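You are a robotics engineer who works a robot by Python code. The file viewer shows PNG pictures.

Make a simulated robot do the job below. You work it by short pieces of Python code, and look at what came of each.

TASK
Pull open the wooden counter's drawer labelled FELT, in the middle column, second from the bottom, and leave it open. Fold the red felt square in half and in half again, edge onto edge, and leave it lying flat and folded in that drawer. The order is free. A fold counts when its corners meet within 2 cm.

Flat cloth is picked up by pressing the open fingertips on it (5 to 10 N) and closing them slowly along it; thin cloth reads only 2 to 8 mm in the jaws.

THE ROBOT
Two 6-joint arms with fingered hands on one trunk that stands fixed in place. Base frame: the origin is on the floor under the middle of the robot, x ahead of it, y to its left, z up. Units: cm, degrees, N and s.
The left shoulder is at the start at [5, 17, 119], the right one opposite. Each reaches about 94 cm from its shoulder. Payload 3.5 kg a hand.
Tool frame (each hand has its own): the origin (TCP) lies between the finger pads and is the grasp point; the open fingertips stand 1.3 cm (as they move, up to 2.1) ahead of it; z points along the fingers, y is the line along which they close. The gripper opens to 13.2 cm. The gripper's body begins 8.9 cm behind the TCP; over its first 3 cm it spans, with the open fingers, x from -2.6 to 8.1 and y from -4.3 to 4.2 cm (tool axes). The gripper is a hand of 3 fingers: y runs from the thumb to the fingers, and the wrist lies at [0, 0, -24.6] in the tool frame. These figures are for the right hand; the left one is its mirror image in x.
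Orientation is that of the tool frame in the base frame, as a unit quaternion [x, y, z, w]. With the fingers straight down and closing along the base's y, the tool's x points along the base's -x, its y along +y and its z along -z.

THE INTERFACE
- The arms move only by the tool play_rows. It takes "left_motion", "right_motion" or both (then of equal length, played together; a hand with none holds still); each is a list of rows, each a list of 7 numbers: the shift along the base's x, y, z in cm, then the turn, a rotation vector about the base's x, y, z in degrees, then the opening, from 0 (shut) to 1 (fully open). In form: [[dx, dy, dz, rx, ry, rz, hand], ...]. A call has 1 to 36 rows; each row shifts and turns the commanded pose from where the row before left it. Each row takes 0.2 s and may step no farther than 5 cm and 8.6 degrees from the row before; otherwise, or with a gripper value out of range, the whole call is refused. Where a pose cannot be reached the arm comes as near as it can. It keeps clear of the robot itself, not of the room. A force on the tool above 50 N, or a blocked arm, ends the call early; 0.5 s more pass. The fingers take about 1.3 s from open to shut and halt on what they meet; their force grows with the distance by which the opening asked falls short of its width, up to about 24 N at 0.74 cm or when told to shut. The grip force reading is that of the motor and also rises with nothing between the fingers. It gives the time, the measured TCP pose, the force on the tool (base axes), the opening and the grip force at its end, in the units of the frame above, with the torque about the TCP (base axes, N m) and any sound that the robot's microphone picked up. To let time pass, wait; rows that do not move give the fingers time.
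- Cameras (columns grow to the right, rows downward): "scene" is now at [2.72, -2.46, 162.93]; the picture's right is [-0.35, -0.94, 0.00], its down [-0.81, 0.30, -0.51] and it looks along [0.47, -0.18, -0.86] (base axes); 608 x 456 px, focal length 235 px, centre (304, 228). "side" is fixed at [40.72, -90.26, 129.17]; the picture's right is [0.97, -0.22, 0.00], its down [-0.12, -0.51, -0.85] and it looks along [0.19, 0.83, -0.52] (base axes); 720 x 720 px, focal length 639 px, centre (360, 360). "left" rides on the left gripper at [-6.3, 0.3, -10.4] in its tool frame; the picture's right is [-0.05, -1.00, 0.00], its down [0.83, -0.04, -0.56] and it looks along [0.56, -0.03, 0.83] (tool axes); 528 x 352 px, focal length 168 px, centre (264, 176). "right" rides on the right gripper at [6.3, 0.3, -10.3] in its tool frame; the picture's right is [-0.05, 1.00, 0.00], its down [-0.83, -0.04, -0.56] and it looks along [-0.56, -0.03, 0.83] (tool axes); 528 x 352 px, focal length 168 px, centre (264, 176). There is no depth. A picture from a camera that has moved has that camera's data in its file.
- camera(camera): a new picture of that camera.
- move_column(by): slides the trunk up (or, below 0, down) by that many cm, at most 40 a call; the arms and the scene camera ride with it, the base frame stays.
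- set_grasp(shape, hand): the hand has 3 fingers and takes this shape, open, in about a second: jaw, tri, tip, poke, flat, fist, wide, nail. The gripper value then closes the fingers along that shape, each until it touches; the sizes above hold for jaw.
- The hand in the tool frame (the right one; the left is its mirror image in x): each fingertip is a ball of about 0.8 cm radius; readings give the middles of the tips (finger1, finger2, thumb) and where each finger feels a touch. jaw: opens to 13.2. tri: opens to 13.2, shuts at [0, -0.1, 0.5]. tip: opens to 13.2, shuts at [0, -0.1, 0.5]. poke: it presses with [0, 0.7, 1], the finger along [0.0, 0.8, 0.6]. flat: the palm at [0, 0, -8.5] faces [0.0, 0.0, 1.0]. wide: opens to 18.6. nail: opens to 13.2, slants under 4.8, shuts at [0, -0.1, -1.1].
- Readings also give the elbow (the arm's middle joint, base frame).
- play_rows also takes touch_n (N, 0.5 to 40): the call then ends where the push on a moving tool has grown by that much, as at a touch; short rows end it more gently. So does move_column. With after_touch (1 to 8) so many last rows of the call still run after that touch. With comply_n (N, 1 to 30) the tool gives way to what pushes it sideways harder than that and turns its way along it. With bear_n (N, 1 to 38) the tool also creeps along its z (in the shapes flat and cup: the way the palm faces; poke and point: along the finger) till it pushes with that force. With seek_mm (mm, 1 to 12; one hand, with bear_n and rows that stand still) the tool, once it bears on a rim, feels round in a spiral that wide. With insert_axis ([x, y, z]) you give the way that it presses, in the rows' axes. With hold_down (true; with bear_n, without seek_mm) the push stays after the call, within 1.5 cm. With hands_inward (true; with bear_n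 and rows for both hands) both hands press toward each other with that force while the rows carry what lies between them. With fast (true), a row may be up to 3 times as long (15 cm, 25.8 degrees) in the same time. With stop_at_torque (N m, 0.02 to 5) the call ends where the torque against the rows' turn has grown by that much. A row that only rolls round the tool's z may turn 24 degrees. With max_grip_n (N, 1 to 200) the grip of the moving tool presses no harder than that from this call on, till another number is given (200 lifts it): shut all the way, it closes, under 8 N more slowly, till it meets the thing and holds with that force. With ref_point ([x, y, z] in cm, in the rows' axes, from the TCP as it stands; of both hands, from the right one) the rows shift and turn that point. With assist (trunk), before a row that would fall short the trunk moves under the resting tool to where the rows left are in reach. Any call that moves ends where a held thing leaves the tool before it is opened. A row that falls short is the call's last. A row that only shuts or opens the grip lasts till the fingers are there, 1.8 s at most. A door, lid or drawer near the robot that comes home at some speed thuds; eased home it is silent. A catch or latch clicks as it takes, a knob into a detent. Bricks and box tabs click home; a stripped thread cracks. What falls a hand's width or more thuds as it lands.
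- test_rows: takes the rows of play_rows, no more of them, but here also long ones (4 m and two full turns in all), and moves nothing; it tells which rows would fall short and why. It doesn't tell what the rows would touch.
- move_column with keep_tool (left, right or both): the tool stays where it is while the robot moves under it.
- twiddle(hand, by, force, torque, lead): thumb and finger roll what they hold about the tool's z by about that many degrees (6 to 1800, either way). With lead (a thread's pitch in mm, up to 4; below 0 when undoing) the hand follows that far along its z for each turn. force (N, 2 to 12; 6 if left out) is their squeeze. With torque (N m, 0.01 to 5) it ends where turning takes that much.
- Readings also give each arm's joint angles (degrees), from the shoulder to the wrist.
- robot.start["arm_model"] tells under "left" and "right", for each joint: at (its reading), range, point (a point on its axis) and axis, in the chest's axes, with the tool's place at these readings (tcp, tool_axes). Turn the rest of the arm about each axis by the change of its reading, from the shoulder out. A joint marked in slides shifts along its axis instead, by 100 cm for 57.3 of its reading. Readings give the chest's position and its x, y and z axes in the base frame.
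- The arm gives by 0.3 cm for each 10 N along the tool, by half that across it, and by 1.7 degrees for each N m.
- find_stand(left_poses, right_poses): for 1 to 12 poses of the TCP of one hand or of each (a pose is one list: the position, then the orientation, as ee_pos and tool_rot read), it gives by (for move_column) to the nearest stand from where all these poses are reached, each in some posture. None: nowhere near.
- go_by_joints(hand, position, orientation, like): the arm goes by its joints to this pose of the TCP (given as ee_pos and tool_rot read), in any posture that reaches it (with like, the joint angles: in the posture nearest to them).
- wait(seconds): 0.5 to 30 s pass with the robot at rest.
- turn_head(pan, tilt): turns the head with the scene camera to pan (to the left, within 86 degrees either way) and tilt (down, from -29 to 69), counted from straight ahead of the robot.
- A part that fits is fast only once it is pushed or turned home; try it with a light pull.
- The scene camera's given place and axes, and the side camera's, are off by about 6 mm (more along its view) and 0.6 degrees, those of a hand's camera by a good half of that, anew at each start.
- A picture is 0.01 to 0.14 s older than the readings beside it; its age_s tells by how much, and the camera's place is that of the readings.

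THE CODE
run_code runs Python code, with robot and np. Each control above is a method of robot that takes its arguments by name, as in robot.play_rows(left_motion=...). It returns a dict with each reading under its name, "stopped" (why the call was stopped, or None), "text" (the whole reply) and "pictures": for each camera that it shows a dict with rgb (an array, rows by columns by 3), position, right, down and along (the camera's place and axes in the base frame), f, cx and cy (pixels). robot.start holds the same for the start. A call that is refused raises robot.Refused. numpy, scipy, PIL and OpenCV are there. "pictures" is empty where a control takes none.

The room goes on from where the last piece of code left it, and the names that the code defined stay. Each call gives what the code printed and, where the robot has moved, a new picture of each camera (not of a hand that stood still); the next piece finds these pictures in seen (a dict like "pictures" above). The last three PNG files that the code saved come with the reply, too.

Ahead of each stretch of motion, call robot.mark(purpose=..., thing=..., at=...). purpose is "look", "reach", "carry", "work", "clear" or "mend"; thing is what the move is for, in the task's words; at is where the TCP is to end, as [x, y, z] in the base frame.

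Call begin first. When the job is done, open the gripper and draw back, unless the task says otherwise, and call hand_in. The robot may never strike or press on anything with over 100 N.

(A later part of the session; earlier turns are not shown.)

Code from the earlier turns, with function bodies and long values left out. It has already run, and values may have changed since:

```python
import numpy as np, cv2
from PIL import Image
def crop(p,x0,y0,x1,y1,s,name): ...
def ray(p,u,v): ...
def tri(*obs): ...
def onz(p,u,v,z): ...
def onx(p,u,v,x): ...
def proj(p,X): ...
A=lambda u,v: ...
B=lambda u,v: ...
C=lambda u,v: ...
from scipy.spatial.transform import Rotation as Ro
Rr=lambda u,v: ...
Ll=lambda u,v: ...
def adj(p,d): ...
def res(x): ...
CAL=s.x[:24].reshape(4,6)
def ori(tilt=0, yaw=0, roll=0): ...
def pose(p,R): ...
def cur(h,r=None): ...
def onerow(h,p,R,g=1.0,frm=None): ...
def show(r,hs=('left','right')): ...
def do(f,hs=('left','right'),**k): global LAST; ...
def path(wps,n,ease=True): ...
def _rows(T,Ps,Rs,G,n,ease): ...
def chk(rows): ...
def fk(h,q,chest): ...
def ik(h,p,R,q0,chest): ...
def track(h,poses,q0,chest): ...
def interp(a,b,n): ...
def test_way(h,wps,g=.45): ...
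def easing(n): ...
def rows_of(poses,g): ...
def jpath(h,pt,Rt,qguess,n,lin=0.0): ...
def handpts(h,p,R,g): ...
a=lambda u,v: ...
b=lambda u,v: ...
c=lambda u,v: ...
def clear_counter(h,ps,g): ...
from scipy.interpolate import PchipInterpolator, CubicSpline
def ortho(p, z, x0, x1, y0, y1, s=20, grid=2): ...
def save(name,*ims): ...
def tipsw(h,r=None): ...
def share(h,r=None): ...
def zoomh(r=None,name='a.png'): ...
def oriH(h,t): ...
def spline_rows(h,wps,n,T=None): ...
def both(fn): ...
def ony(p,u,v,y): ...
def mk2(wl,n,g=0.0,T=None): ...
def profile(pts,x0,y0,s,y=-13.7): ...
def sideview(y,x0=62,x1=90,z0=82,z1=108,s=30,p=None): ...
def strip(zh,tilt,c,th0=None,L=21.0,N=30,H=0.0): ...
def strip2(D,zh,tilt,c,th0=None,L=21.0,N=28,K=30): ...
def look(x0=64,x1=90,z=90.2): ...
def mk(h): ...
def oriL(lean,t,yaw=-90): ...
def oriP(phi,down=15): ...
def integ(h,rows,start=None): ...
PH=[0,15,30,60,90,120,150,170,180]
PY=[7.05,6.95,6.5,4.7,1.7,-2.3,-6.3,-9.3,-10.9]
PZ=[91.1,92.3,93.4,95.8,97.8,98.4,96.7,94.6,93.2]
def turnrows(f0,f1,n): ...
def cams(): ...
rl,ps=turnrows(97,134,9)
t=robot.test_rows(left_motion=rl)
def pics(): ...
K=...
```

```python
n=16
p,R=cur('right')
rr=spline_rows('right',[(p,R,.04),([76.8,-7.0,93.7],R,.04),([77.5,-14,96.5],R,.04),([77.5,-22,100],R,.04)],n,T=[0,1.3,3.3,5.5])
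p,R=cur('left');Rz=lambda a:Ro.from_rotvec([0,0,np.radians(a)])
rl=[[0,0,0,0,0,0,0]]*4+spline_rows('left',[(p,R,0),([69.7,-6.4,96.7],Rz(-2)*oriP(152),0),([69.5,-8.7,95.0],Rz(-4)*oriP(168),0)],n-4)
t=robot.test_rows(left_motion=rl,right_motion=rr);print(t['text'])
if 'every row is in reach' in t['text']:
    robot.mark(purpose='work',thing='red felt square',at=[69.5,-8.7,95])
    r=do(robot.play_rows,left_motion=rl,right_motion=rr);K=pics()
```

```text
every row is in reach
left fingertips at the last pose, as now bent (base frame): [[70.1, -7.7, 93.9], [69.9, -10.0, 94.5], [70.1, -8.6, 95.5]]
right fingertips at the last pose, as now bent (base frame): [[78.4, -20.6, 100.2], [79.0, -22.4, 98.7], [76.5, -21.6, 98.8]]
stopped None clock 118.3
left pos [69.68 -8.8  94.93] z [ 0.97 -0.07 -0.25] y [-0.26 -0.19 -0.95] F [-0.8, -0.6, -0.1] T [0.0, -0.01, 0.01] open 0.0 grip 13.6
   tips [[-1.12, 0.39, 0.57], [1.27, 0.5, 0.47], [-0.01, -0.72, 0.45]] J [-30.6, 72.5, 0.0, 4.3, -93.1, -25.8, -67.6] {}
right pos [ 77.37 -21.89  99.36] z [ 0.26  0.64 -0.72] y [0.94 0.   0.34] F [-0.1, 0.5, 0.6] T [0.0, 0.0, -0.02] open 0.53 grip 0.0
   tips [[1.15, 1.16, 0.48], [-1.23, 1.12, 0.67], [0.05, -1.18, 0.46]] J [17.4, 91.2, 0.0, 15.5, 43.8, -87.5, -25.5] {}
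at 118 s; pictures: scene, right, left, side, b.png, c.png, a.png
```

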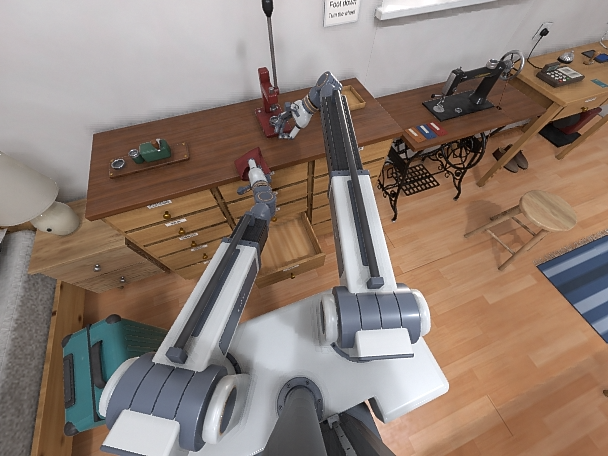

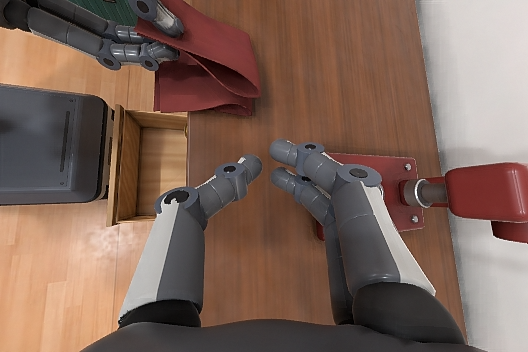

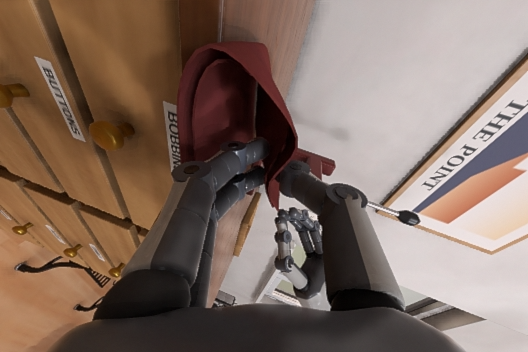

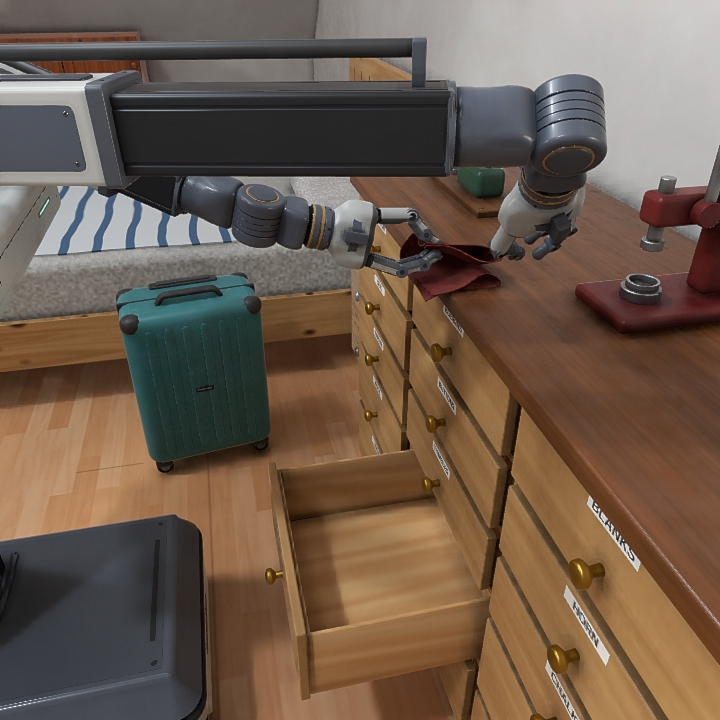

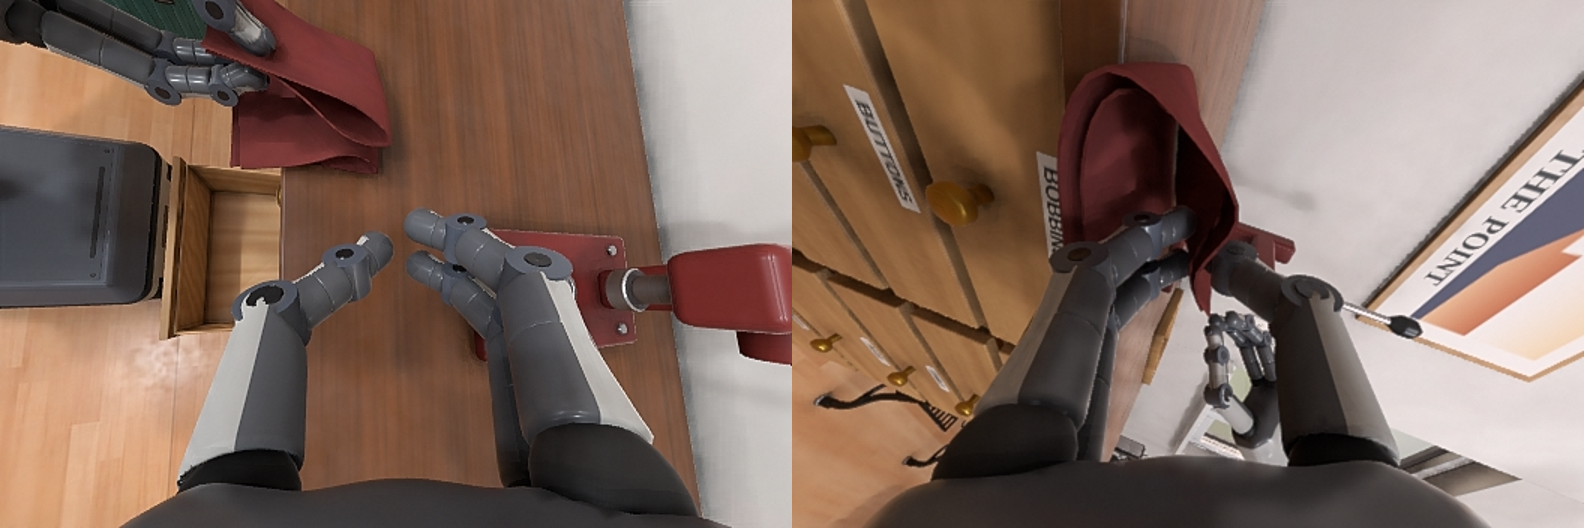

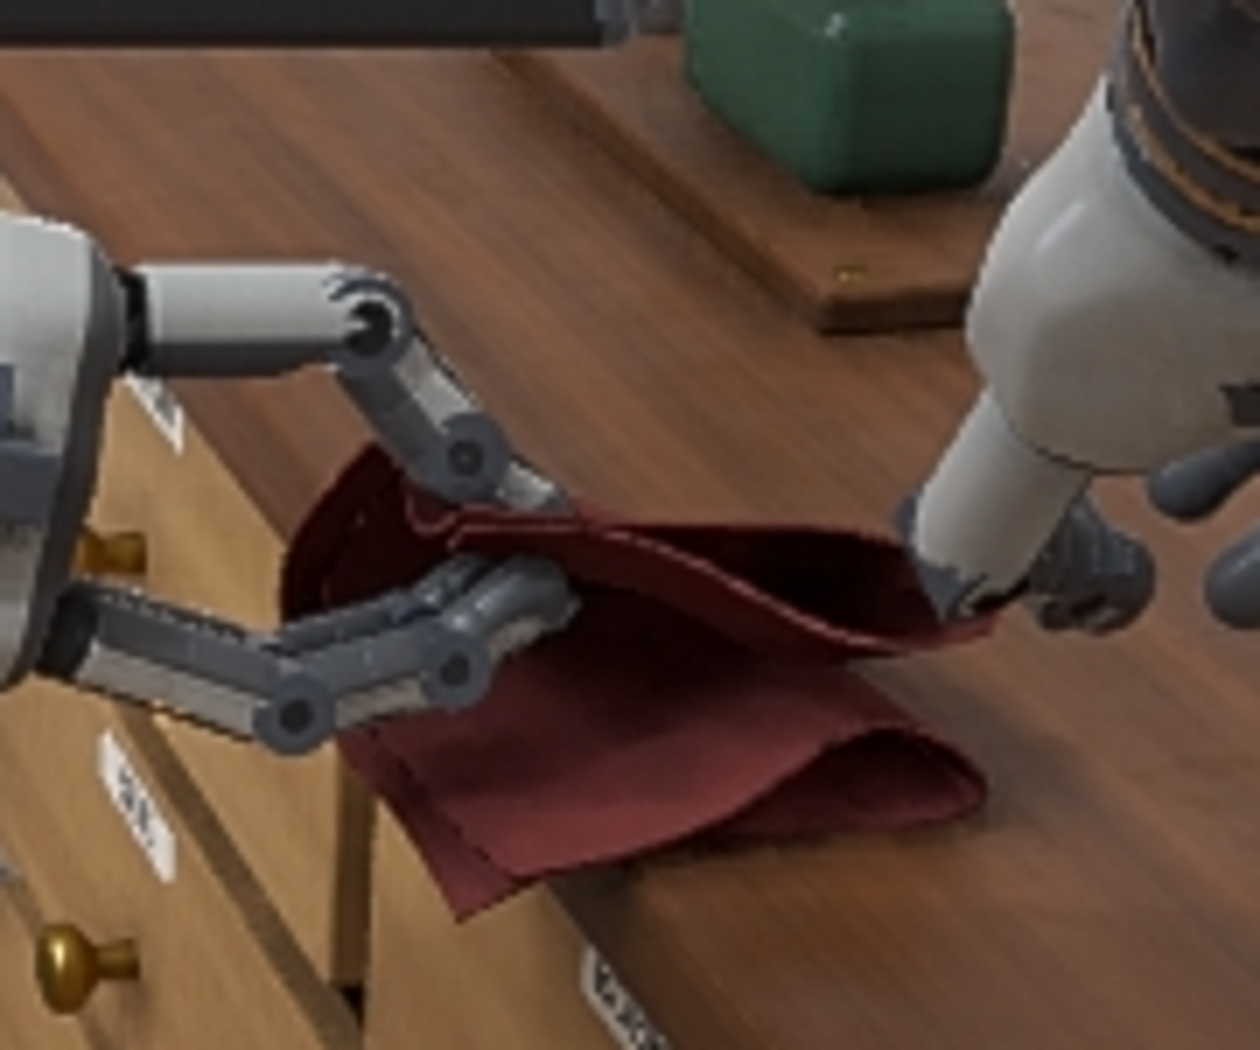

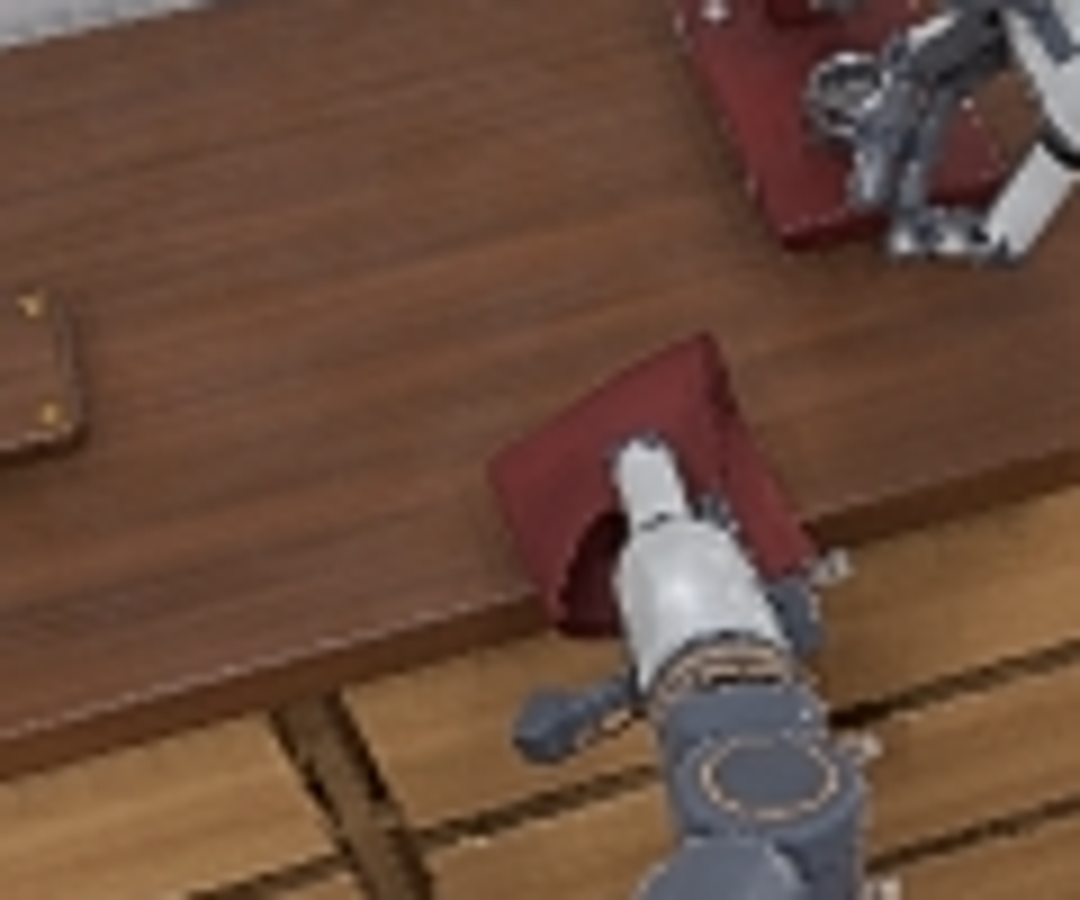

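```python
def rcrop(K,x0=110,y0=0,x1=290,y1=140,name='b.png'):
    im=np.clip(K['right']['rgb'][y0:y1,x0:x1]*1.4,0,255).astype('u1');Image.fromarray(im).resize(((x1-x0)*7,(y1-y0)*7),Image.BICUBIC).save(name)
rcrop(K)
Cc=lambda u,v:(K['side'],360+u/7,170+v/7)
for n_,a_,b_ in[('bottom1',(154,112),(460,921)),('bottom2',(160,110),(505,880)),('top outer',(135,27),(420,530)),('far low',(251,116),(985,795)),('far top',(260,96),(1000,615))]:
    print(n_,tri((K['right'],*a_),Cc(*b_)))
```

```text
bottom1 (array([ 67.64, -13.77,  89.44]), [0.05, 0.05])
bottom2 (array([ 68.47, -13.88,  90.31]), [0.07, 0.07])
top outer (array([67.83, -9.6 , 96.  ]), [0.03, 0.03])
far low (array([ 78.76, -13.66,  90.99]), [0.01, 0.01])
far top (array([ 78.88, -13.11,  94.65]), [0.02, 0.02])
at 118 s; pictures: b.png
```

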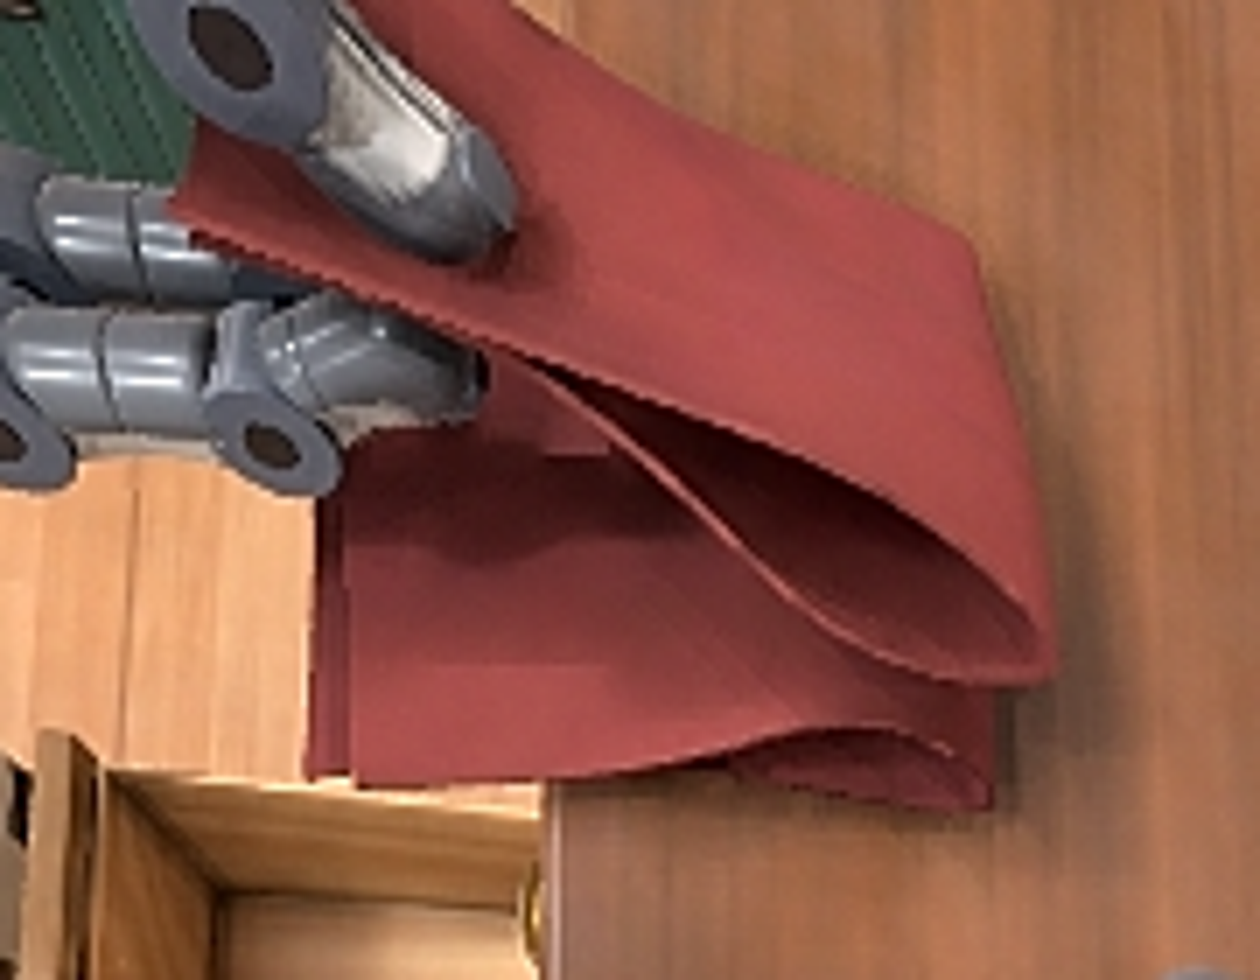

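```python
for b_ in[(420,530),(440,532),(462,514),(452,542)]:
    print(b_,tri((K['right'],134,29.7),Cc(*b_)),tri((K['right'],137.3,34),Cc(*b_)))
print(tri((K['right'],134,29.7),(K['left'],277.5,209)))
im=np.clip(K['left']['rgb'][20:230,160:340]*1.9,0,255).astype('u1');Image.fromarray(im).resize((900,1050),Image.BICUBIC).save('a.png')
print(tipsw('left'))
```

```text
(420, 530) (array([67.76, -9.89, 96.09]), [0.07, 0.07]) (array([67.85, -9.98, 96.  ]), [0.22, 0.22])
(440, 532) (array([ 67.96, -10.22,  96.27]), [0.07, 0.07]) (array([ 68.04, -10.3 ,  96.18]), [0.07, 0.07])
(462, 514) (array([ 68.19, -10.77,  96.84]), [0.09, 0.09]) (array([ 68.27, -10.84,  96.76]), [0.05, 0.05])
(452, 542) (array([ 68.07, -10.34,  96.22]), [0.23, 0.23]) (array([ 68.15, -10.41,  96.12]), [0.08, 0.08])
(array([ 68.11, -10.49,  96.72]), [0.07, 0.07])
[[ 70.15  -7.81  94.2 ]
 [ 69.98 -10.17  94.59]
 [ 70.3   -8.69  95.5 ]]
at 118 s; pictures: a.png
```

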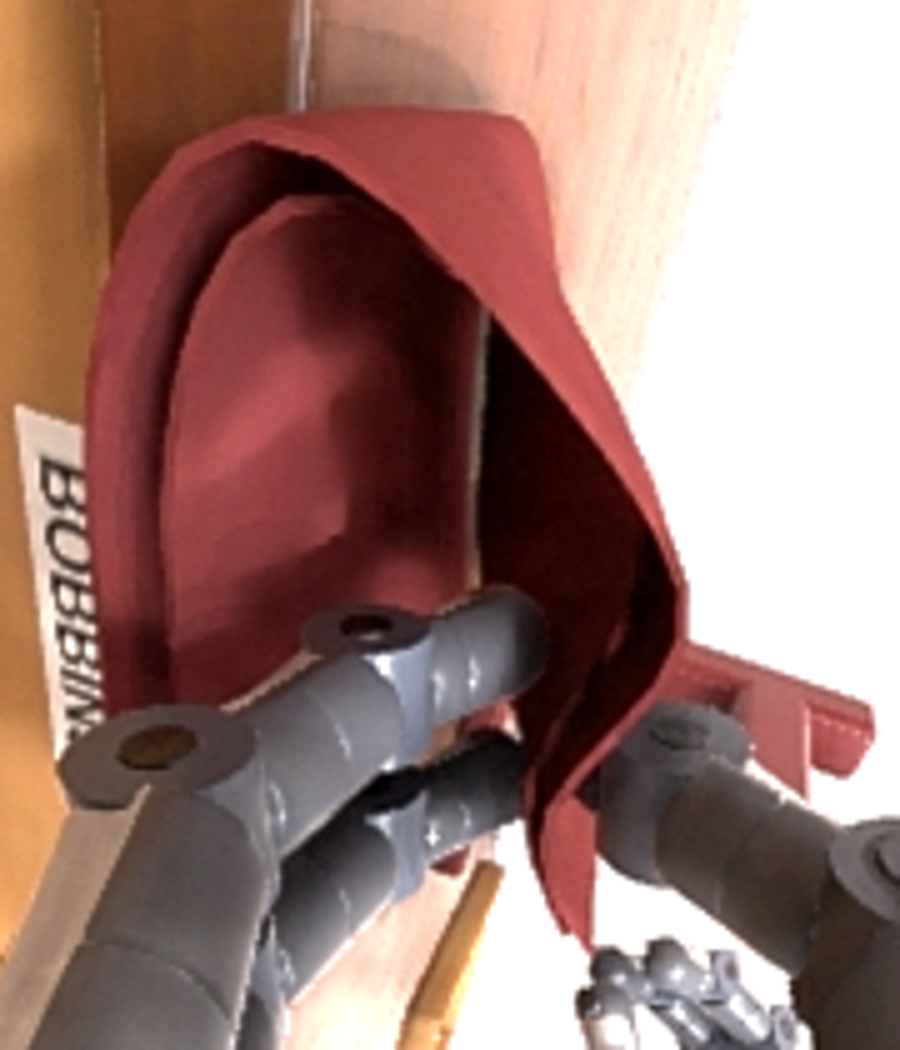

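```python
p,R=cur('left')
rl=spline_rows('left',[(p,R,0),([69.65,-10.7,94.0],Rz(-2)*oriP(175,17),0),([69.65,-11.9,93.1],Rz(-1)*oriP(180,18),0)],8)
robot.mark(purpose='work',thing='red felt square',at=[69.65,-11.9,93.1])
r=do(robot.play_rows,hs=('left',),left_motion=rl);K=pics();rcrop(K)
```

```text
stopped None clock 120.3
left pos [ 69.67 -11.76  93.11] z [ 0.95 -0.01 -0.31] y [-0.31  0.01 -0.95] F [0.2, 0.6, 0.4] T [0.0, -0.01, 0.0] open 0.0 grip 14.4
   tips [[-1.12, 0.39, 0.57], [1.27, 0.5, 0.47], [-0.01, -0.72, 0.45]] J [-34.7, 73.0, 0.0, 5.8, -83.5, -32.2, -86.4] {}
at 120 s; pictures: scene, left, side, c.png, a.png, b.png
```

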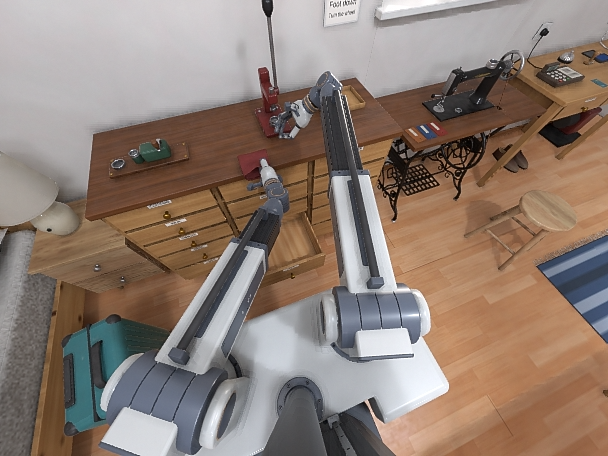

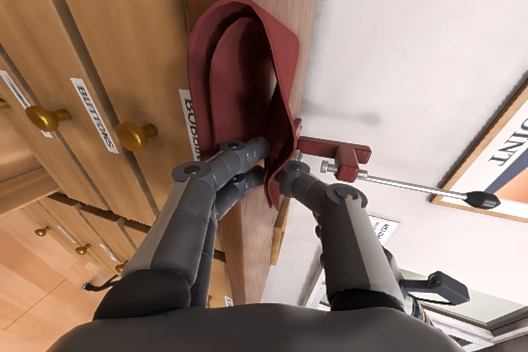

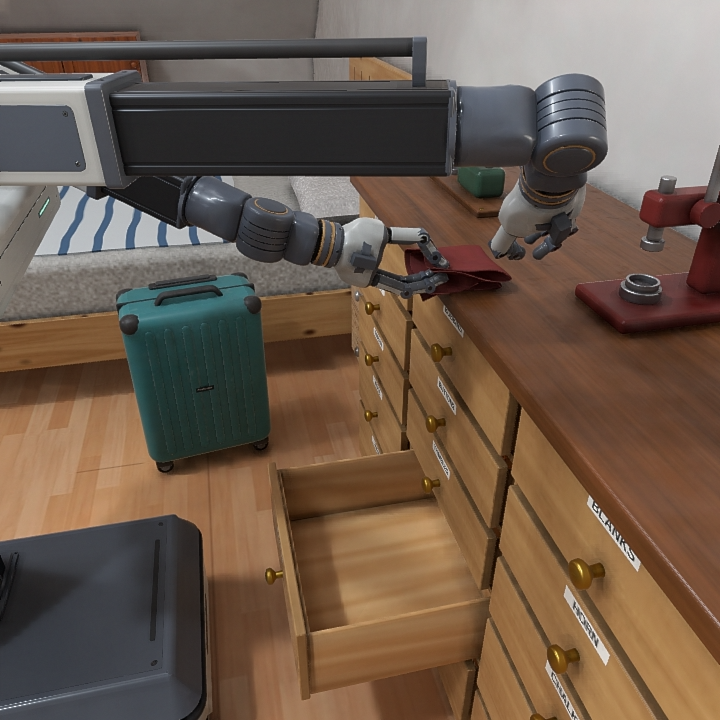

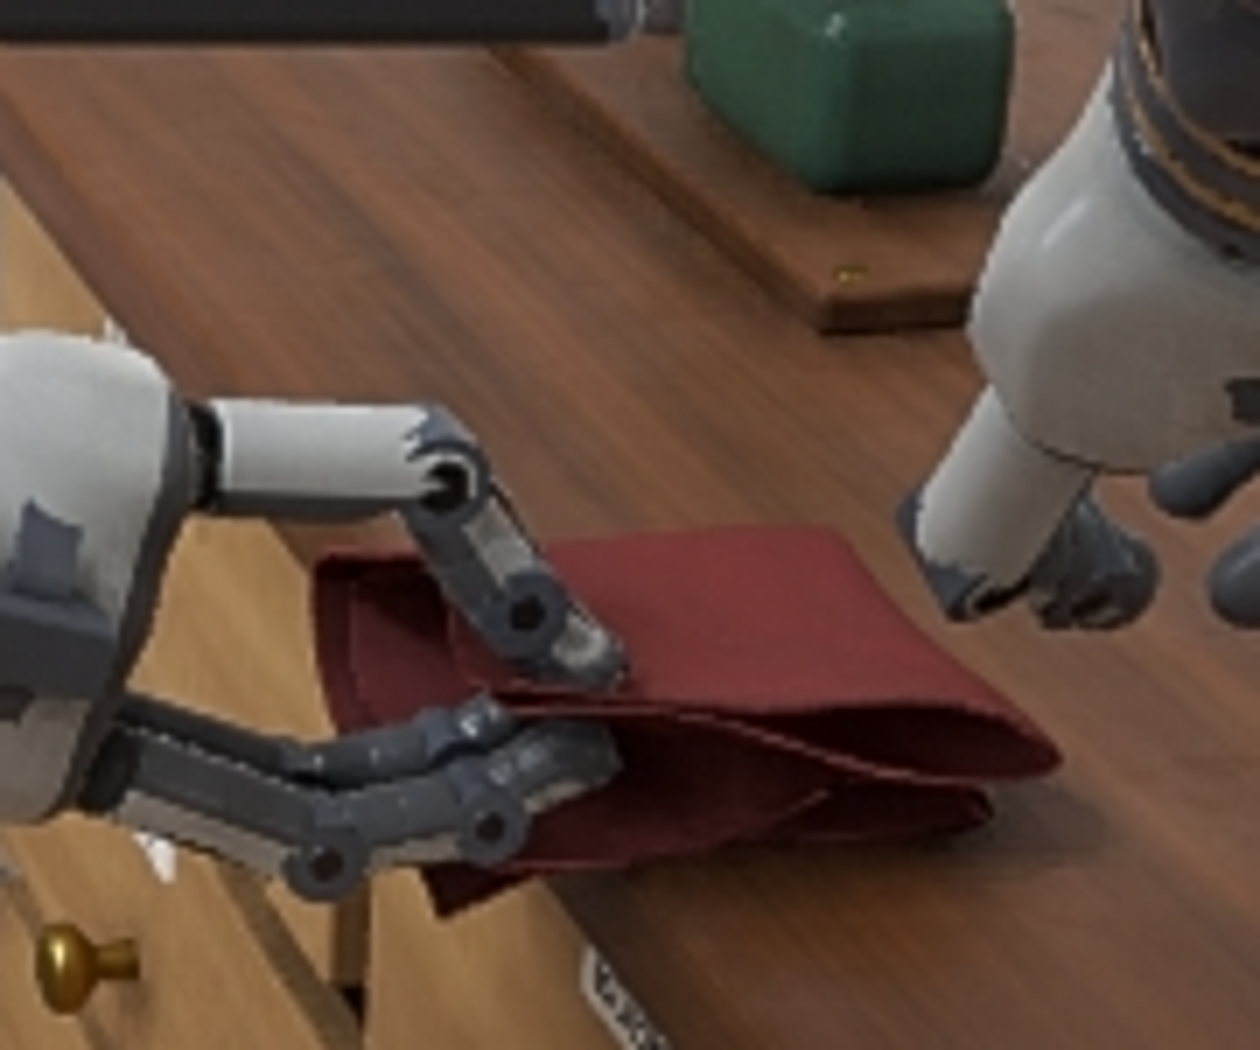

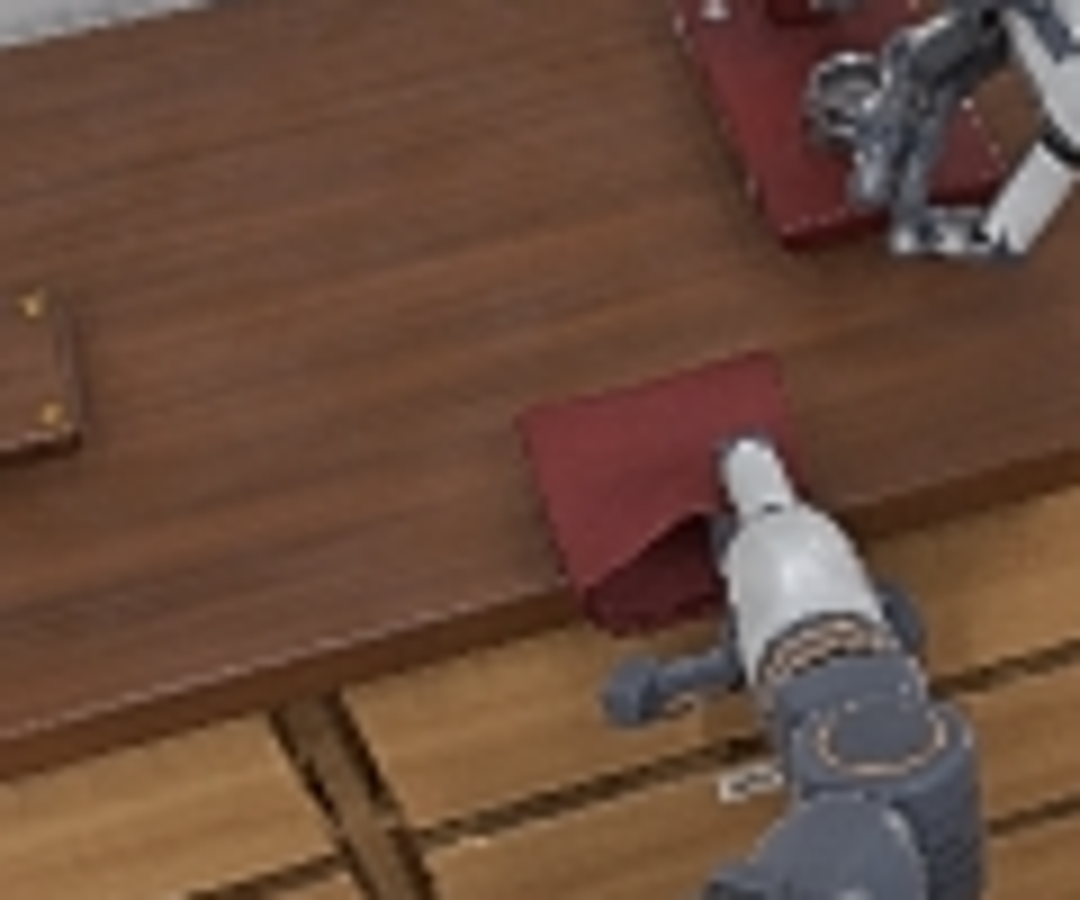

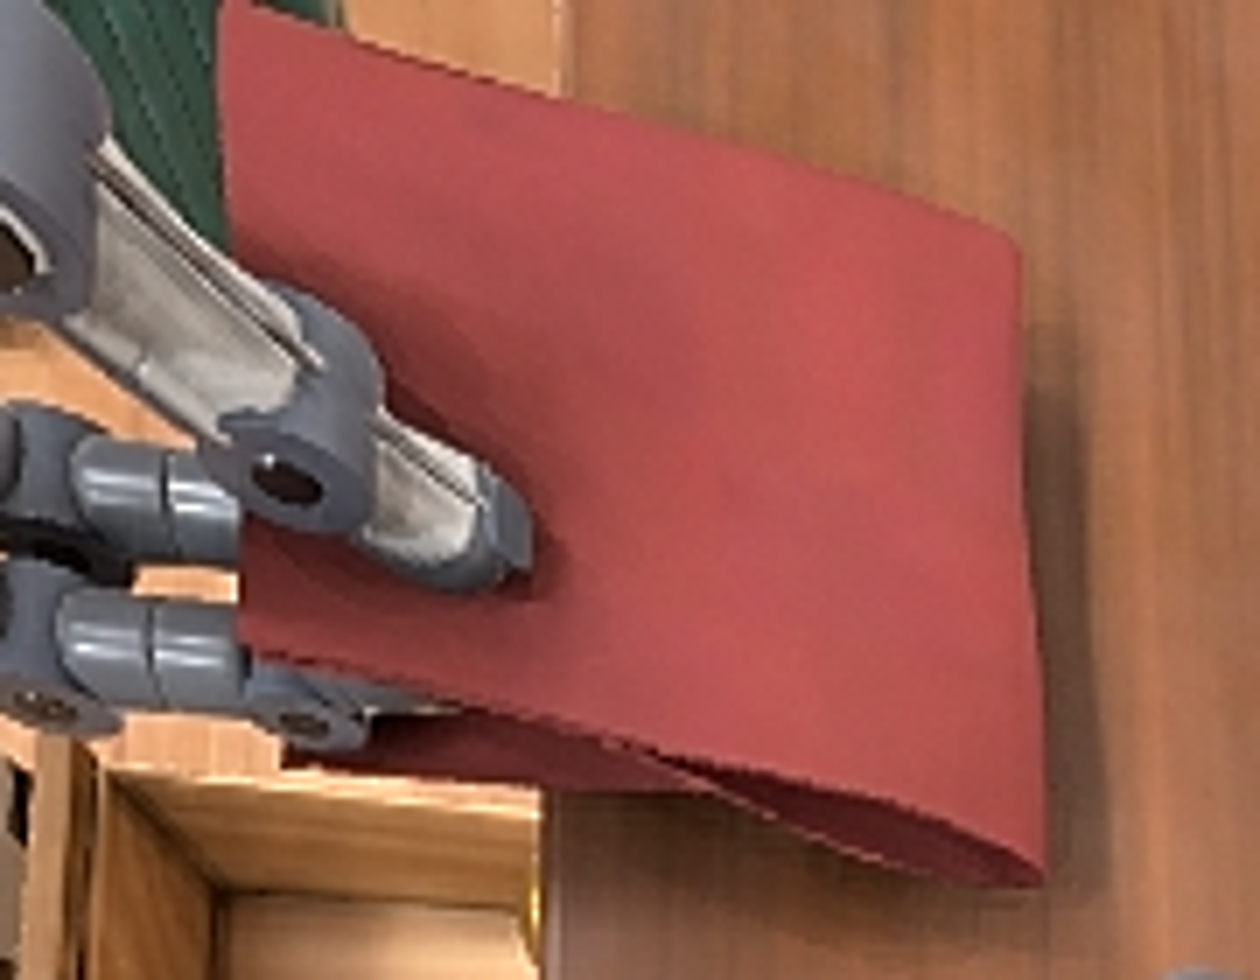

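```python
Rc=lambda u,v:(K['right'],110+u/7,v/7)
print('bottom1',tri(Rc(281,769),Cc(442,917)))
print('top',tri(Rc(238,643),(K['left'],271.5,207.5)),tri(Rc(238,643),Cc(497,692)))
print('far top',tri(Rc(1045,880),Cc(1062,762)))
print('far low',ony(*Cc(988,805),-13.8),ony(*Cc(988,805),-14.2))
print('kink',tri(Rc(1015,240),Cc(828,528)))
print('near fold',tri(Rc(222,3),Cc(318,562)))
```

```text
bottom1 (array([ 67.29, -13.62,  89.5 ]), [0.07, 0.07])
top (array([ 68.16, -14.01,  94.12]), [0.14, 0.14]) (array([ 68.08, -14.2 ,  94.39]), [0.1, 0.1])
far top (array([ 79.4 , -15.53,  92.48]), [0.02, 0.02])
far low [ 78.78 -13.8   90.84] [ 78.58 -14.2   91.04]
kink (array([79.13, -3.86, 92.94]), [0.02, 0.02])
near fold (array([67.36, -4.11, 93.34]), [0.1, 0.1])
at 120 s; pictures: none, as the robot has not moved
```

```python
robot.mark(purpose='clear',thing='red felt square',at=[65,-11.3,93.8])
rows=[[0,.2,-.1,0,0,0,0],[0,.3,-.1,0,0,0,0],[.1,0,.45,0,0,0,.06],[.1,0,.35,0,0,0,.12],[.1,0,.3,0,0,0,.17],[0,0,0,0,0,0,.17]]+[[-d,0,-.05*d,0,0,0,.17] for d in(.6,1.1,1.3,1.2,.9)]
t=robot.test_rows(left_motion=rows);print(t['text'])
if 'every row is in reach' in t['text']:
    r=do(robot.play_rows,hs=('left',),left_motion=rows);K=pics();rcrop(K)
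```

```text
every row is in reach
left fingertips at the last pose, as now bent (base frame): [[65.2, -10.1, 93.0], [65.0, -12.5, 93.1], [65.4, -11.3, 94.3]]
stopped None clock 122.9
left pos [ 64.9  -11.19  93.83] z [ 0.95 -0.02 -0.3 ] y [-0.3   0.01 -0.95] F [-0.2, 0.3, -0.1] T [-0.02, -0.01, 0.01] open 2.35 grip 0.1
   tips [[-1.18, 1.83, 0.48], [1.17, 1.86, 0.46], [-0.04, -1.99, 0.37]] J [-37.4, 72.2, 0.0, 3.4, -84.3, -34.7, -84.4] {}
at 123 s; pictures: scene, left, side, c.png, a.png, b.png
```

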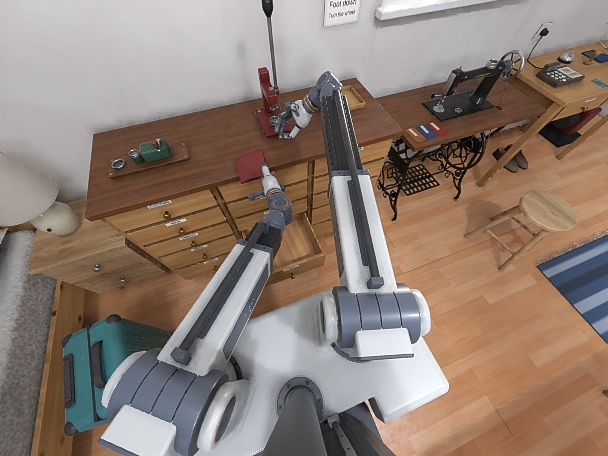

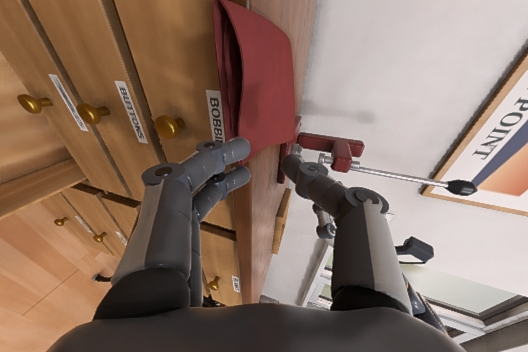

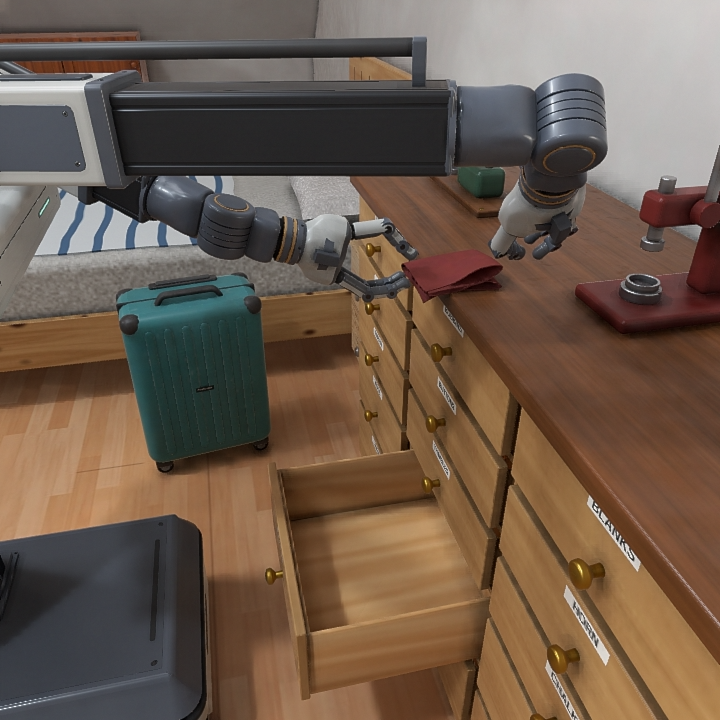

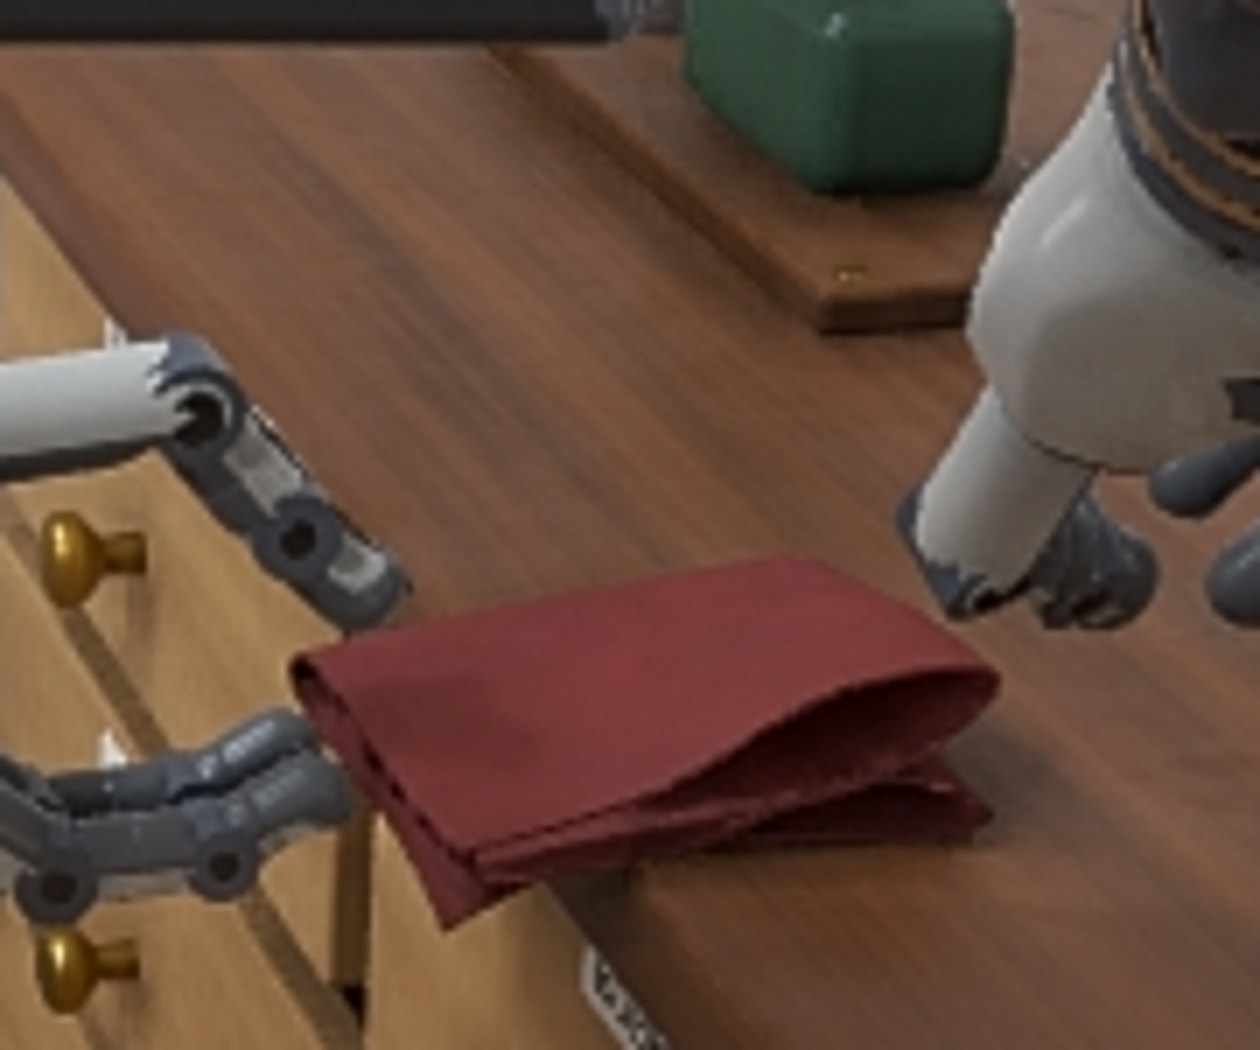

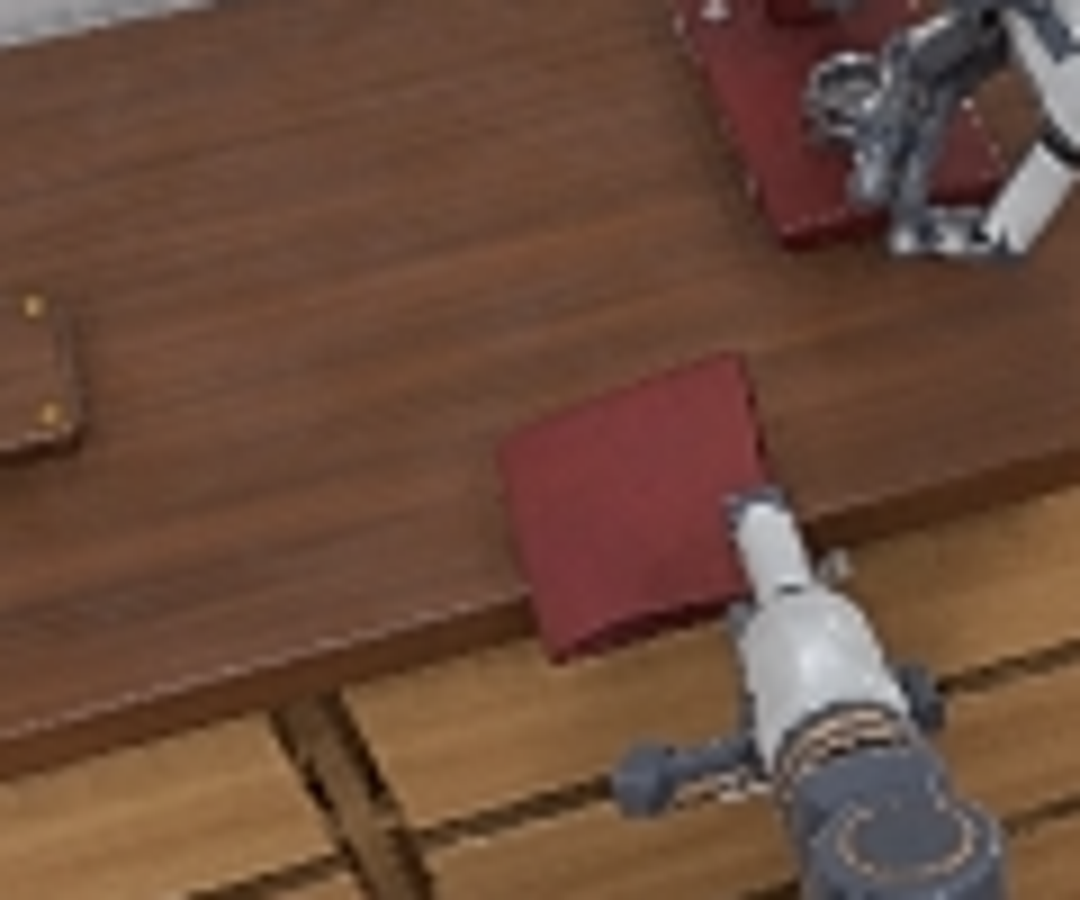

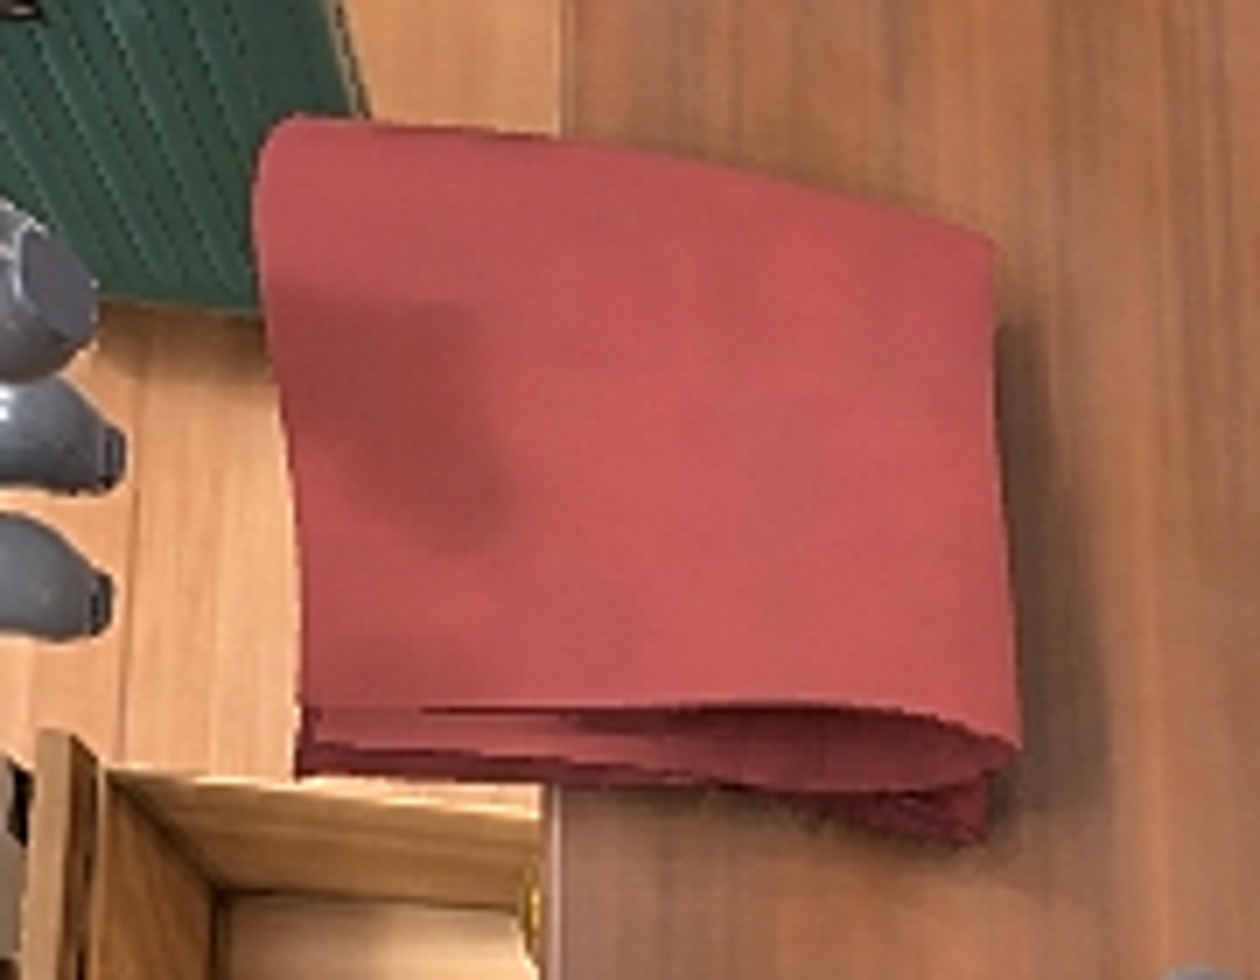

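```python
for n_,a_,b_ in[('L1',(298,778),(447,930)),('L2',(318,775),(488,888)),('L3',(318,742),(482,880)),('L4',(305,707),(470,855)),('far low',(985,835),(990,815)),('far top',(1020,748),(1000,680)),('kink',(992,245),(795,557)),('near fold',(275,135),(295,660)),('top crest',(850,705),(880,675))]:
    print(n_,*tri(Rc(*a_),Cc(*b_)))
im=np.clip(K['left']['rgb'][0:190,190:330]*1.5,0,255).astype('u1');Image.fromarray(im).resize((840,1140),Image.BICUBIC).save('a.png')
```

```text
L1 [ 67.43 -13.59  89.18] [0.06, 0.06]
L2 [ 68.04 -14.04  90.27] [0.1, 0.1]
L3 [ 68.06 -13.49  90.22] [0.15, 0.15]
L4 [ 67.94 -13.1   90.58] [0.12, 0.12]
far low [ 78.81 -13.96  90.68] [0.03, 0.03]
far top [ 78.71 -13.81  93.56] [0.02, 0.02]
kink [78.94 -2.84 91.86] [0.1, 0.1]
near fold [67.2  -3.31 90.76] [0.05, 0.05]
top crest [ 76.02 -13.74  93.92] [0.09, 0.09]
at 123 s; pictures: a.png
```

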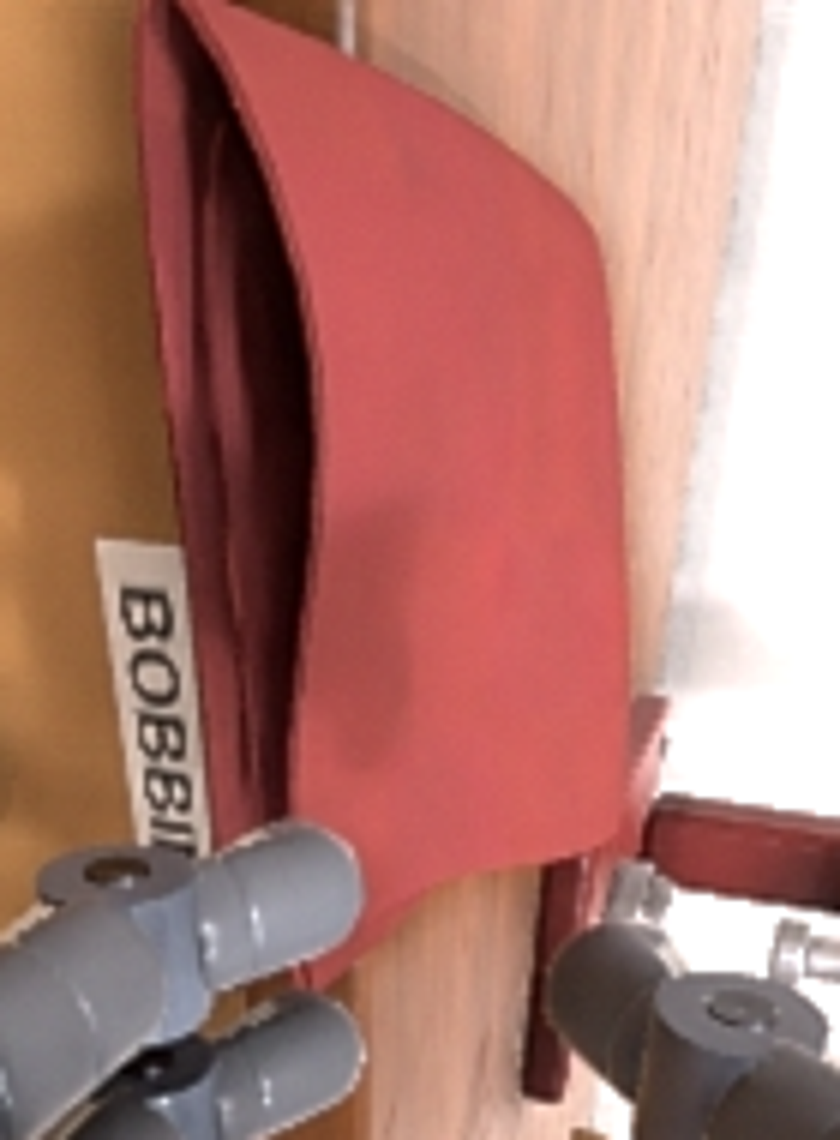

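```python
n=13
p,R=cur('left');Rg=oriP(180,18)
rl=spline_rows('left',[(p,R,.17),([64.9,-10.7,92.0],Rg,.42),([66.3,-10.3,90.7],Rg,.5),([69.8,-10.3,90.6],Rg,.5)],n,T=[0,1.5,2.6,4.8])
p,R=cur('right');Rpark=oriL(20,0)
rr=spline_rows('right',[(p,R,.04),([69,-28,102],oriL(31,11),.1),([58,-33,101],Rpark,.2)],n)
t=robot.test_rows(left_motion=rl,right_motion=rr);print(t['text'])
if 'every row is in reach' in t['text']:
    robot.mark(purpose='reach',thing='red felt square',at=[69.8,-10.3,90.6])
    r=do(robot.play_rows,left_motion=rl,right_motion=rr);print(tipsw('left'));K=pics()
```

```text
every row is in reach
left fingertips at the last pose, as now bent (base frame): [[69.5, -9.3, 88.5], [69.5, -11.7, 88.5], [70.6, -10.4, 92.2]]
right fingertips at the last pose, as now bent (base frame): [[59.2, -31.5, 101.0], [59.2, -33.8, 100.1], [56.9, -32.7, 100.7]]
stopped None clock 126.0
left pos [ 69.55 -10.37  90.44] z [ 0.95  0.   -0.31] y [-0.31 -0.   -0.95] F [-0.2, -0.1, -0.9] T [-0.01, -0.04, -0.03] open 6.53 grip 0.1
   tips [[-1.2, 4.07, 0.43], [1.24, 4.13, 0.53], [-0.07, -4.14, 0.37]] J [-33.8, 70.2, 0.0, 6.0, -87.5, -32.1, -81.0] {}
right pos [ 58.04 -32.9  101.04] z [ 0.01  0.34 -0.94] y [ 1.   -0.    0.01] F [0.2, 0.5, -0.3] T [-0.02, 0.0, 0.0] open 2.49 grip 0.1
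   tips [[1.12, 2.12, 0.38], [-1.19, 2.09, 0.58], [0.01, -2.19, 0.43]] J [24.7, 98.1, 0.0, 9.6, 19.1, -105.6, -20.6] {}
[[ 68.69  -9.18  86.44]
 [ 68.77 -11.62  86.35]
 [ 71.19 -10.28  94.26]]
at 126 s; pictures: scene, right, left, side, b.png, c.png, a.png
```

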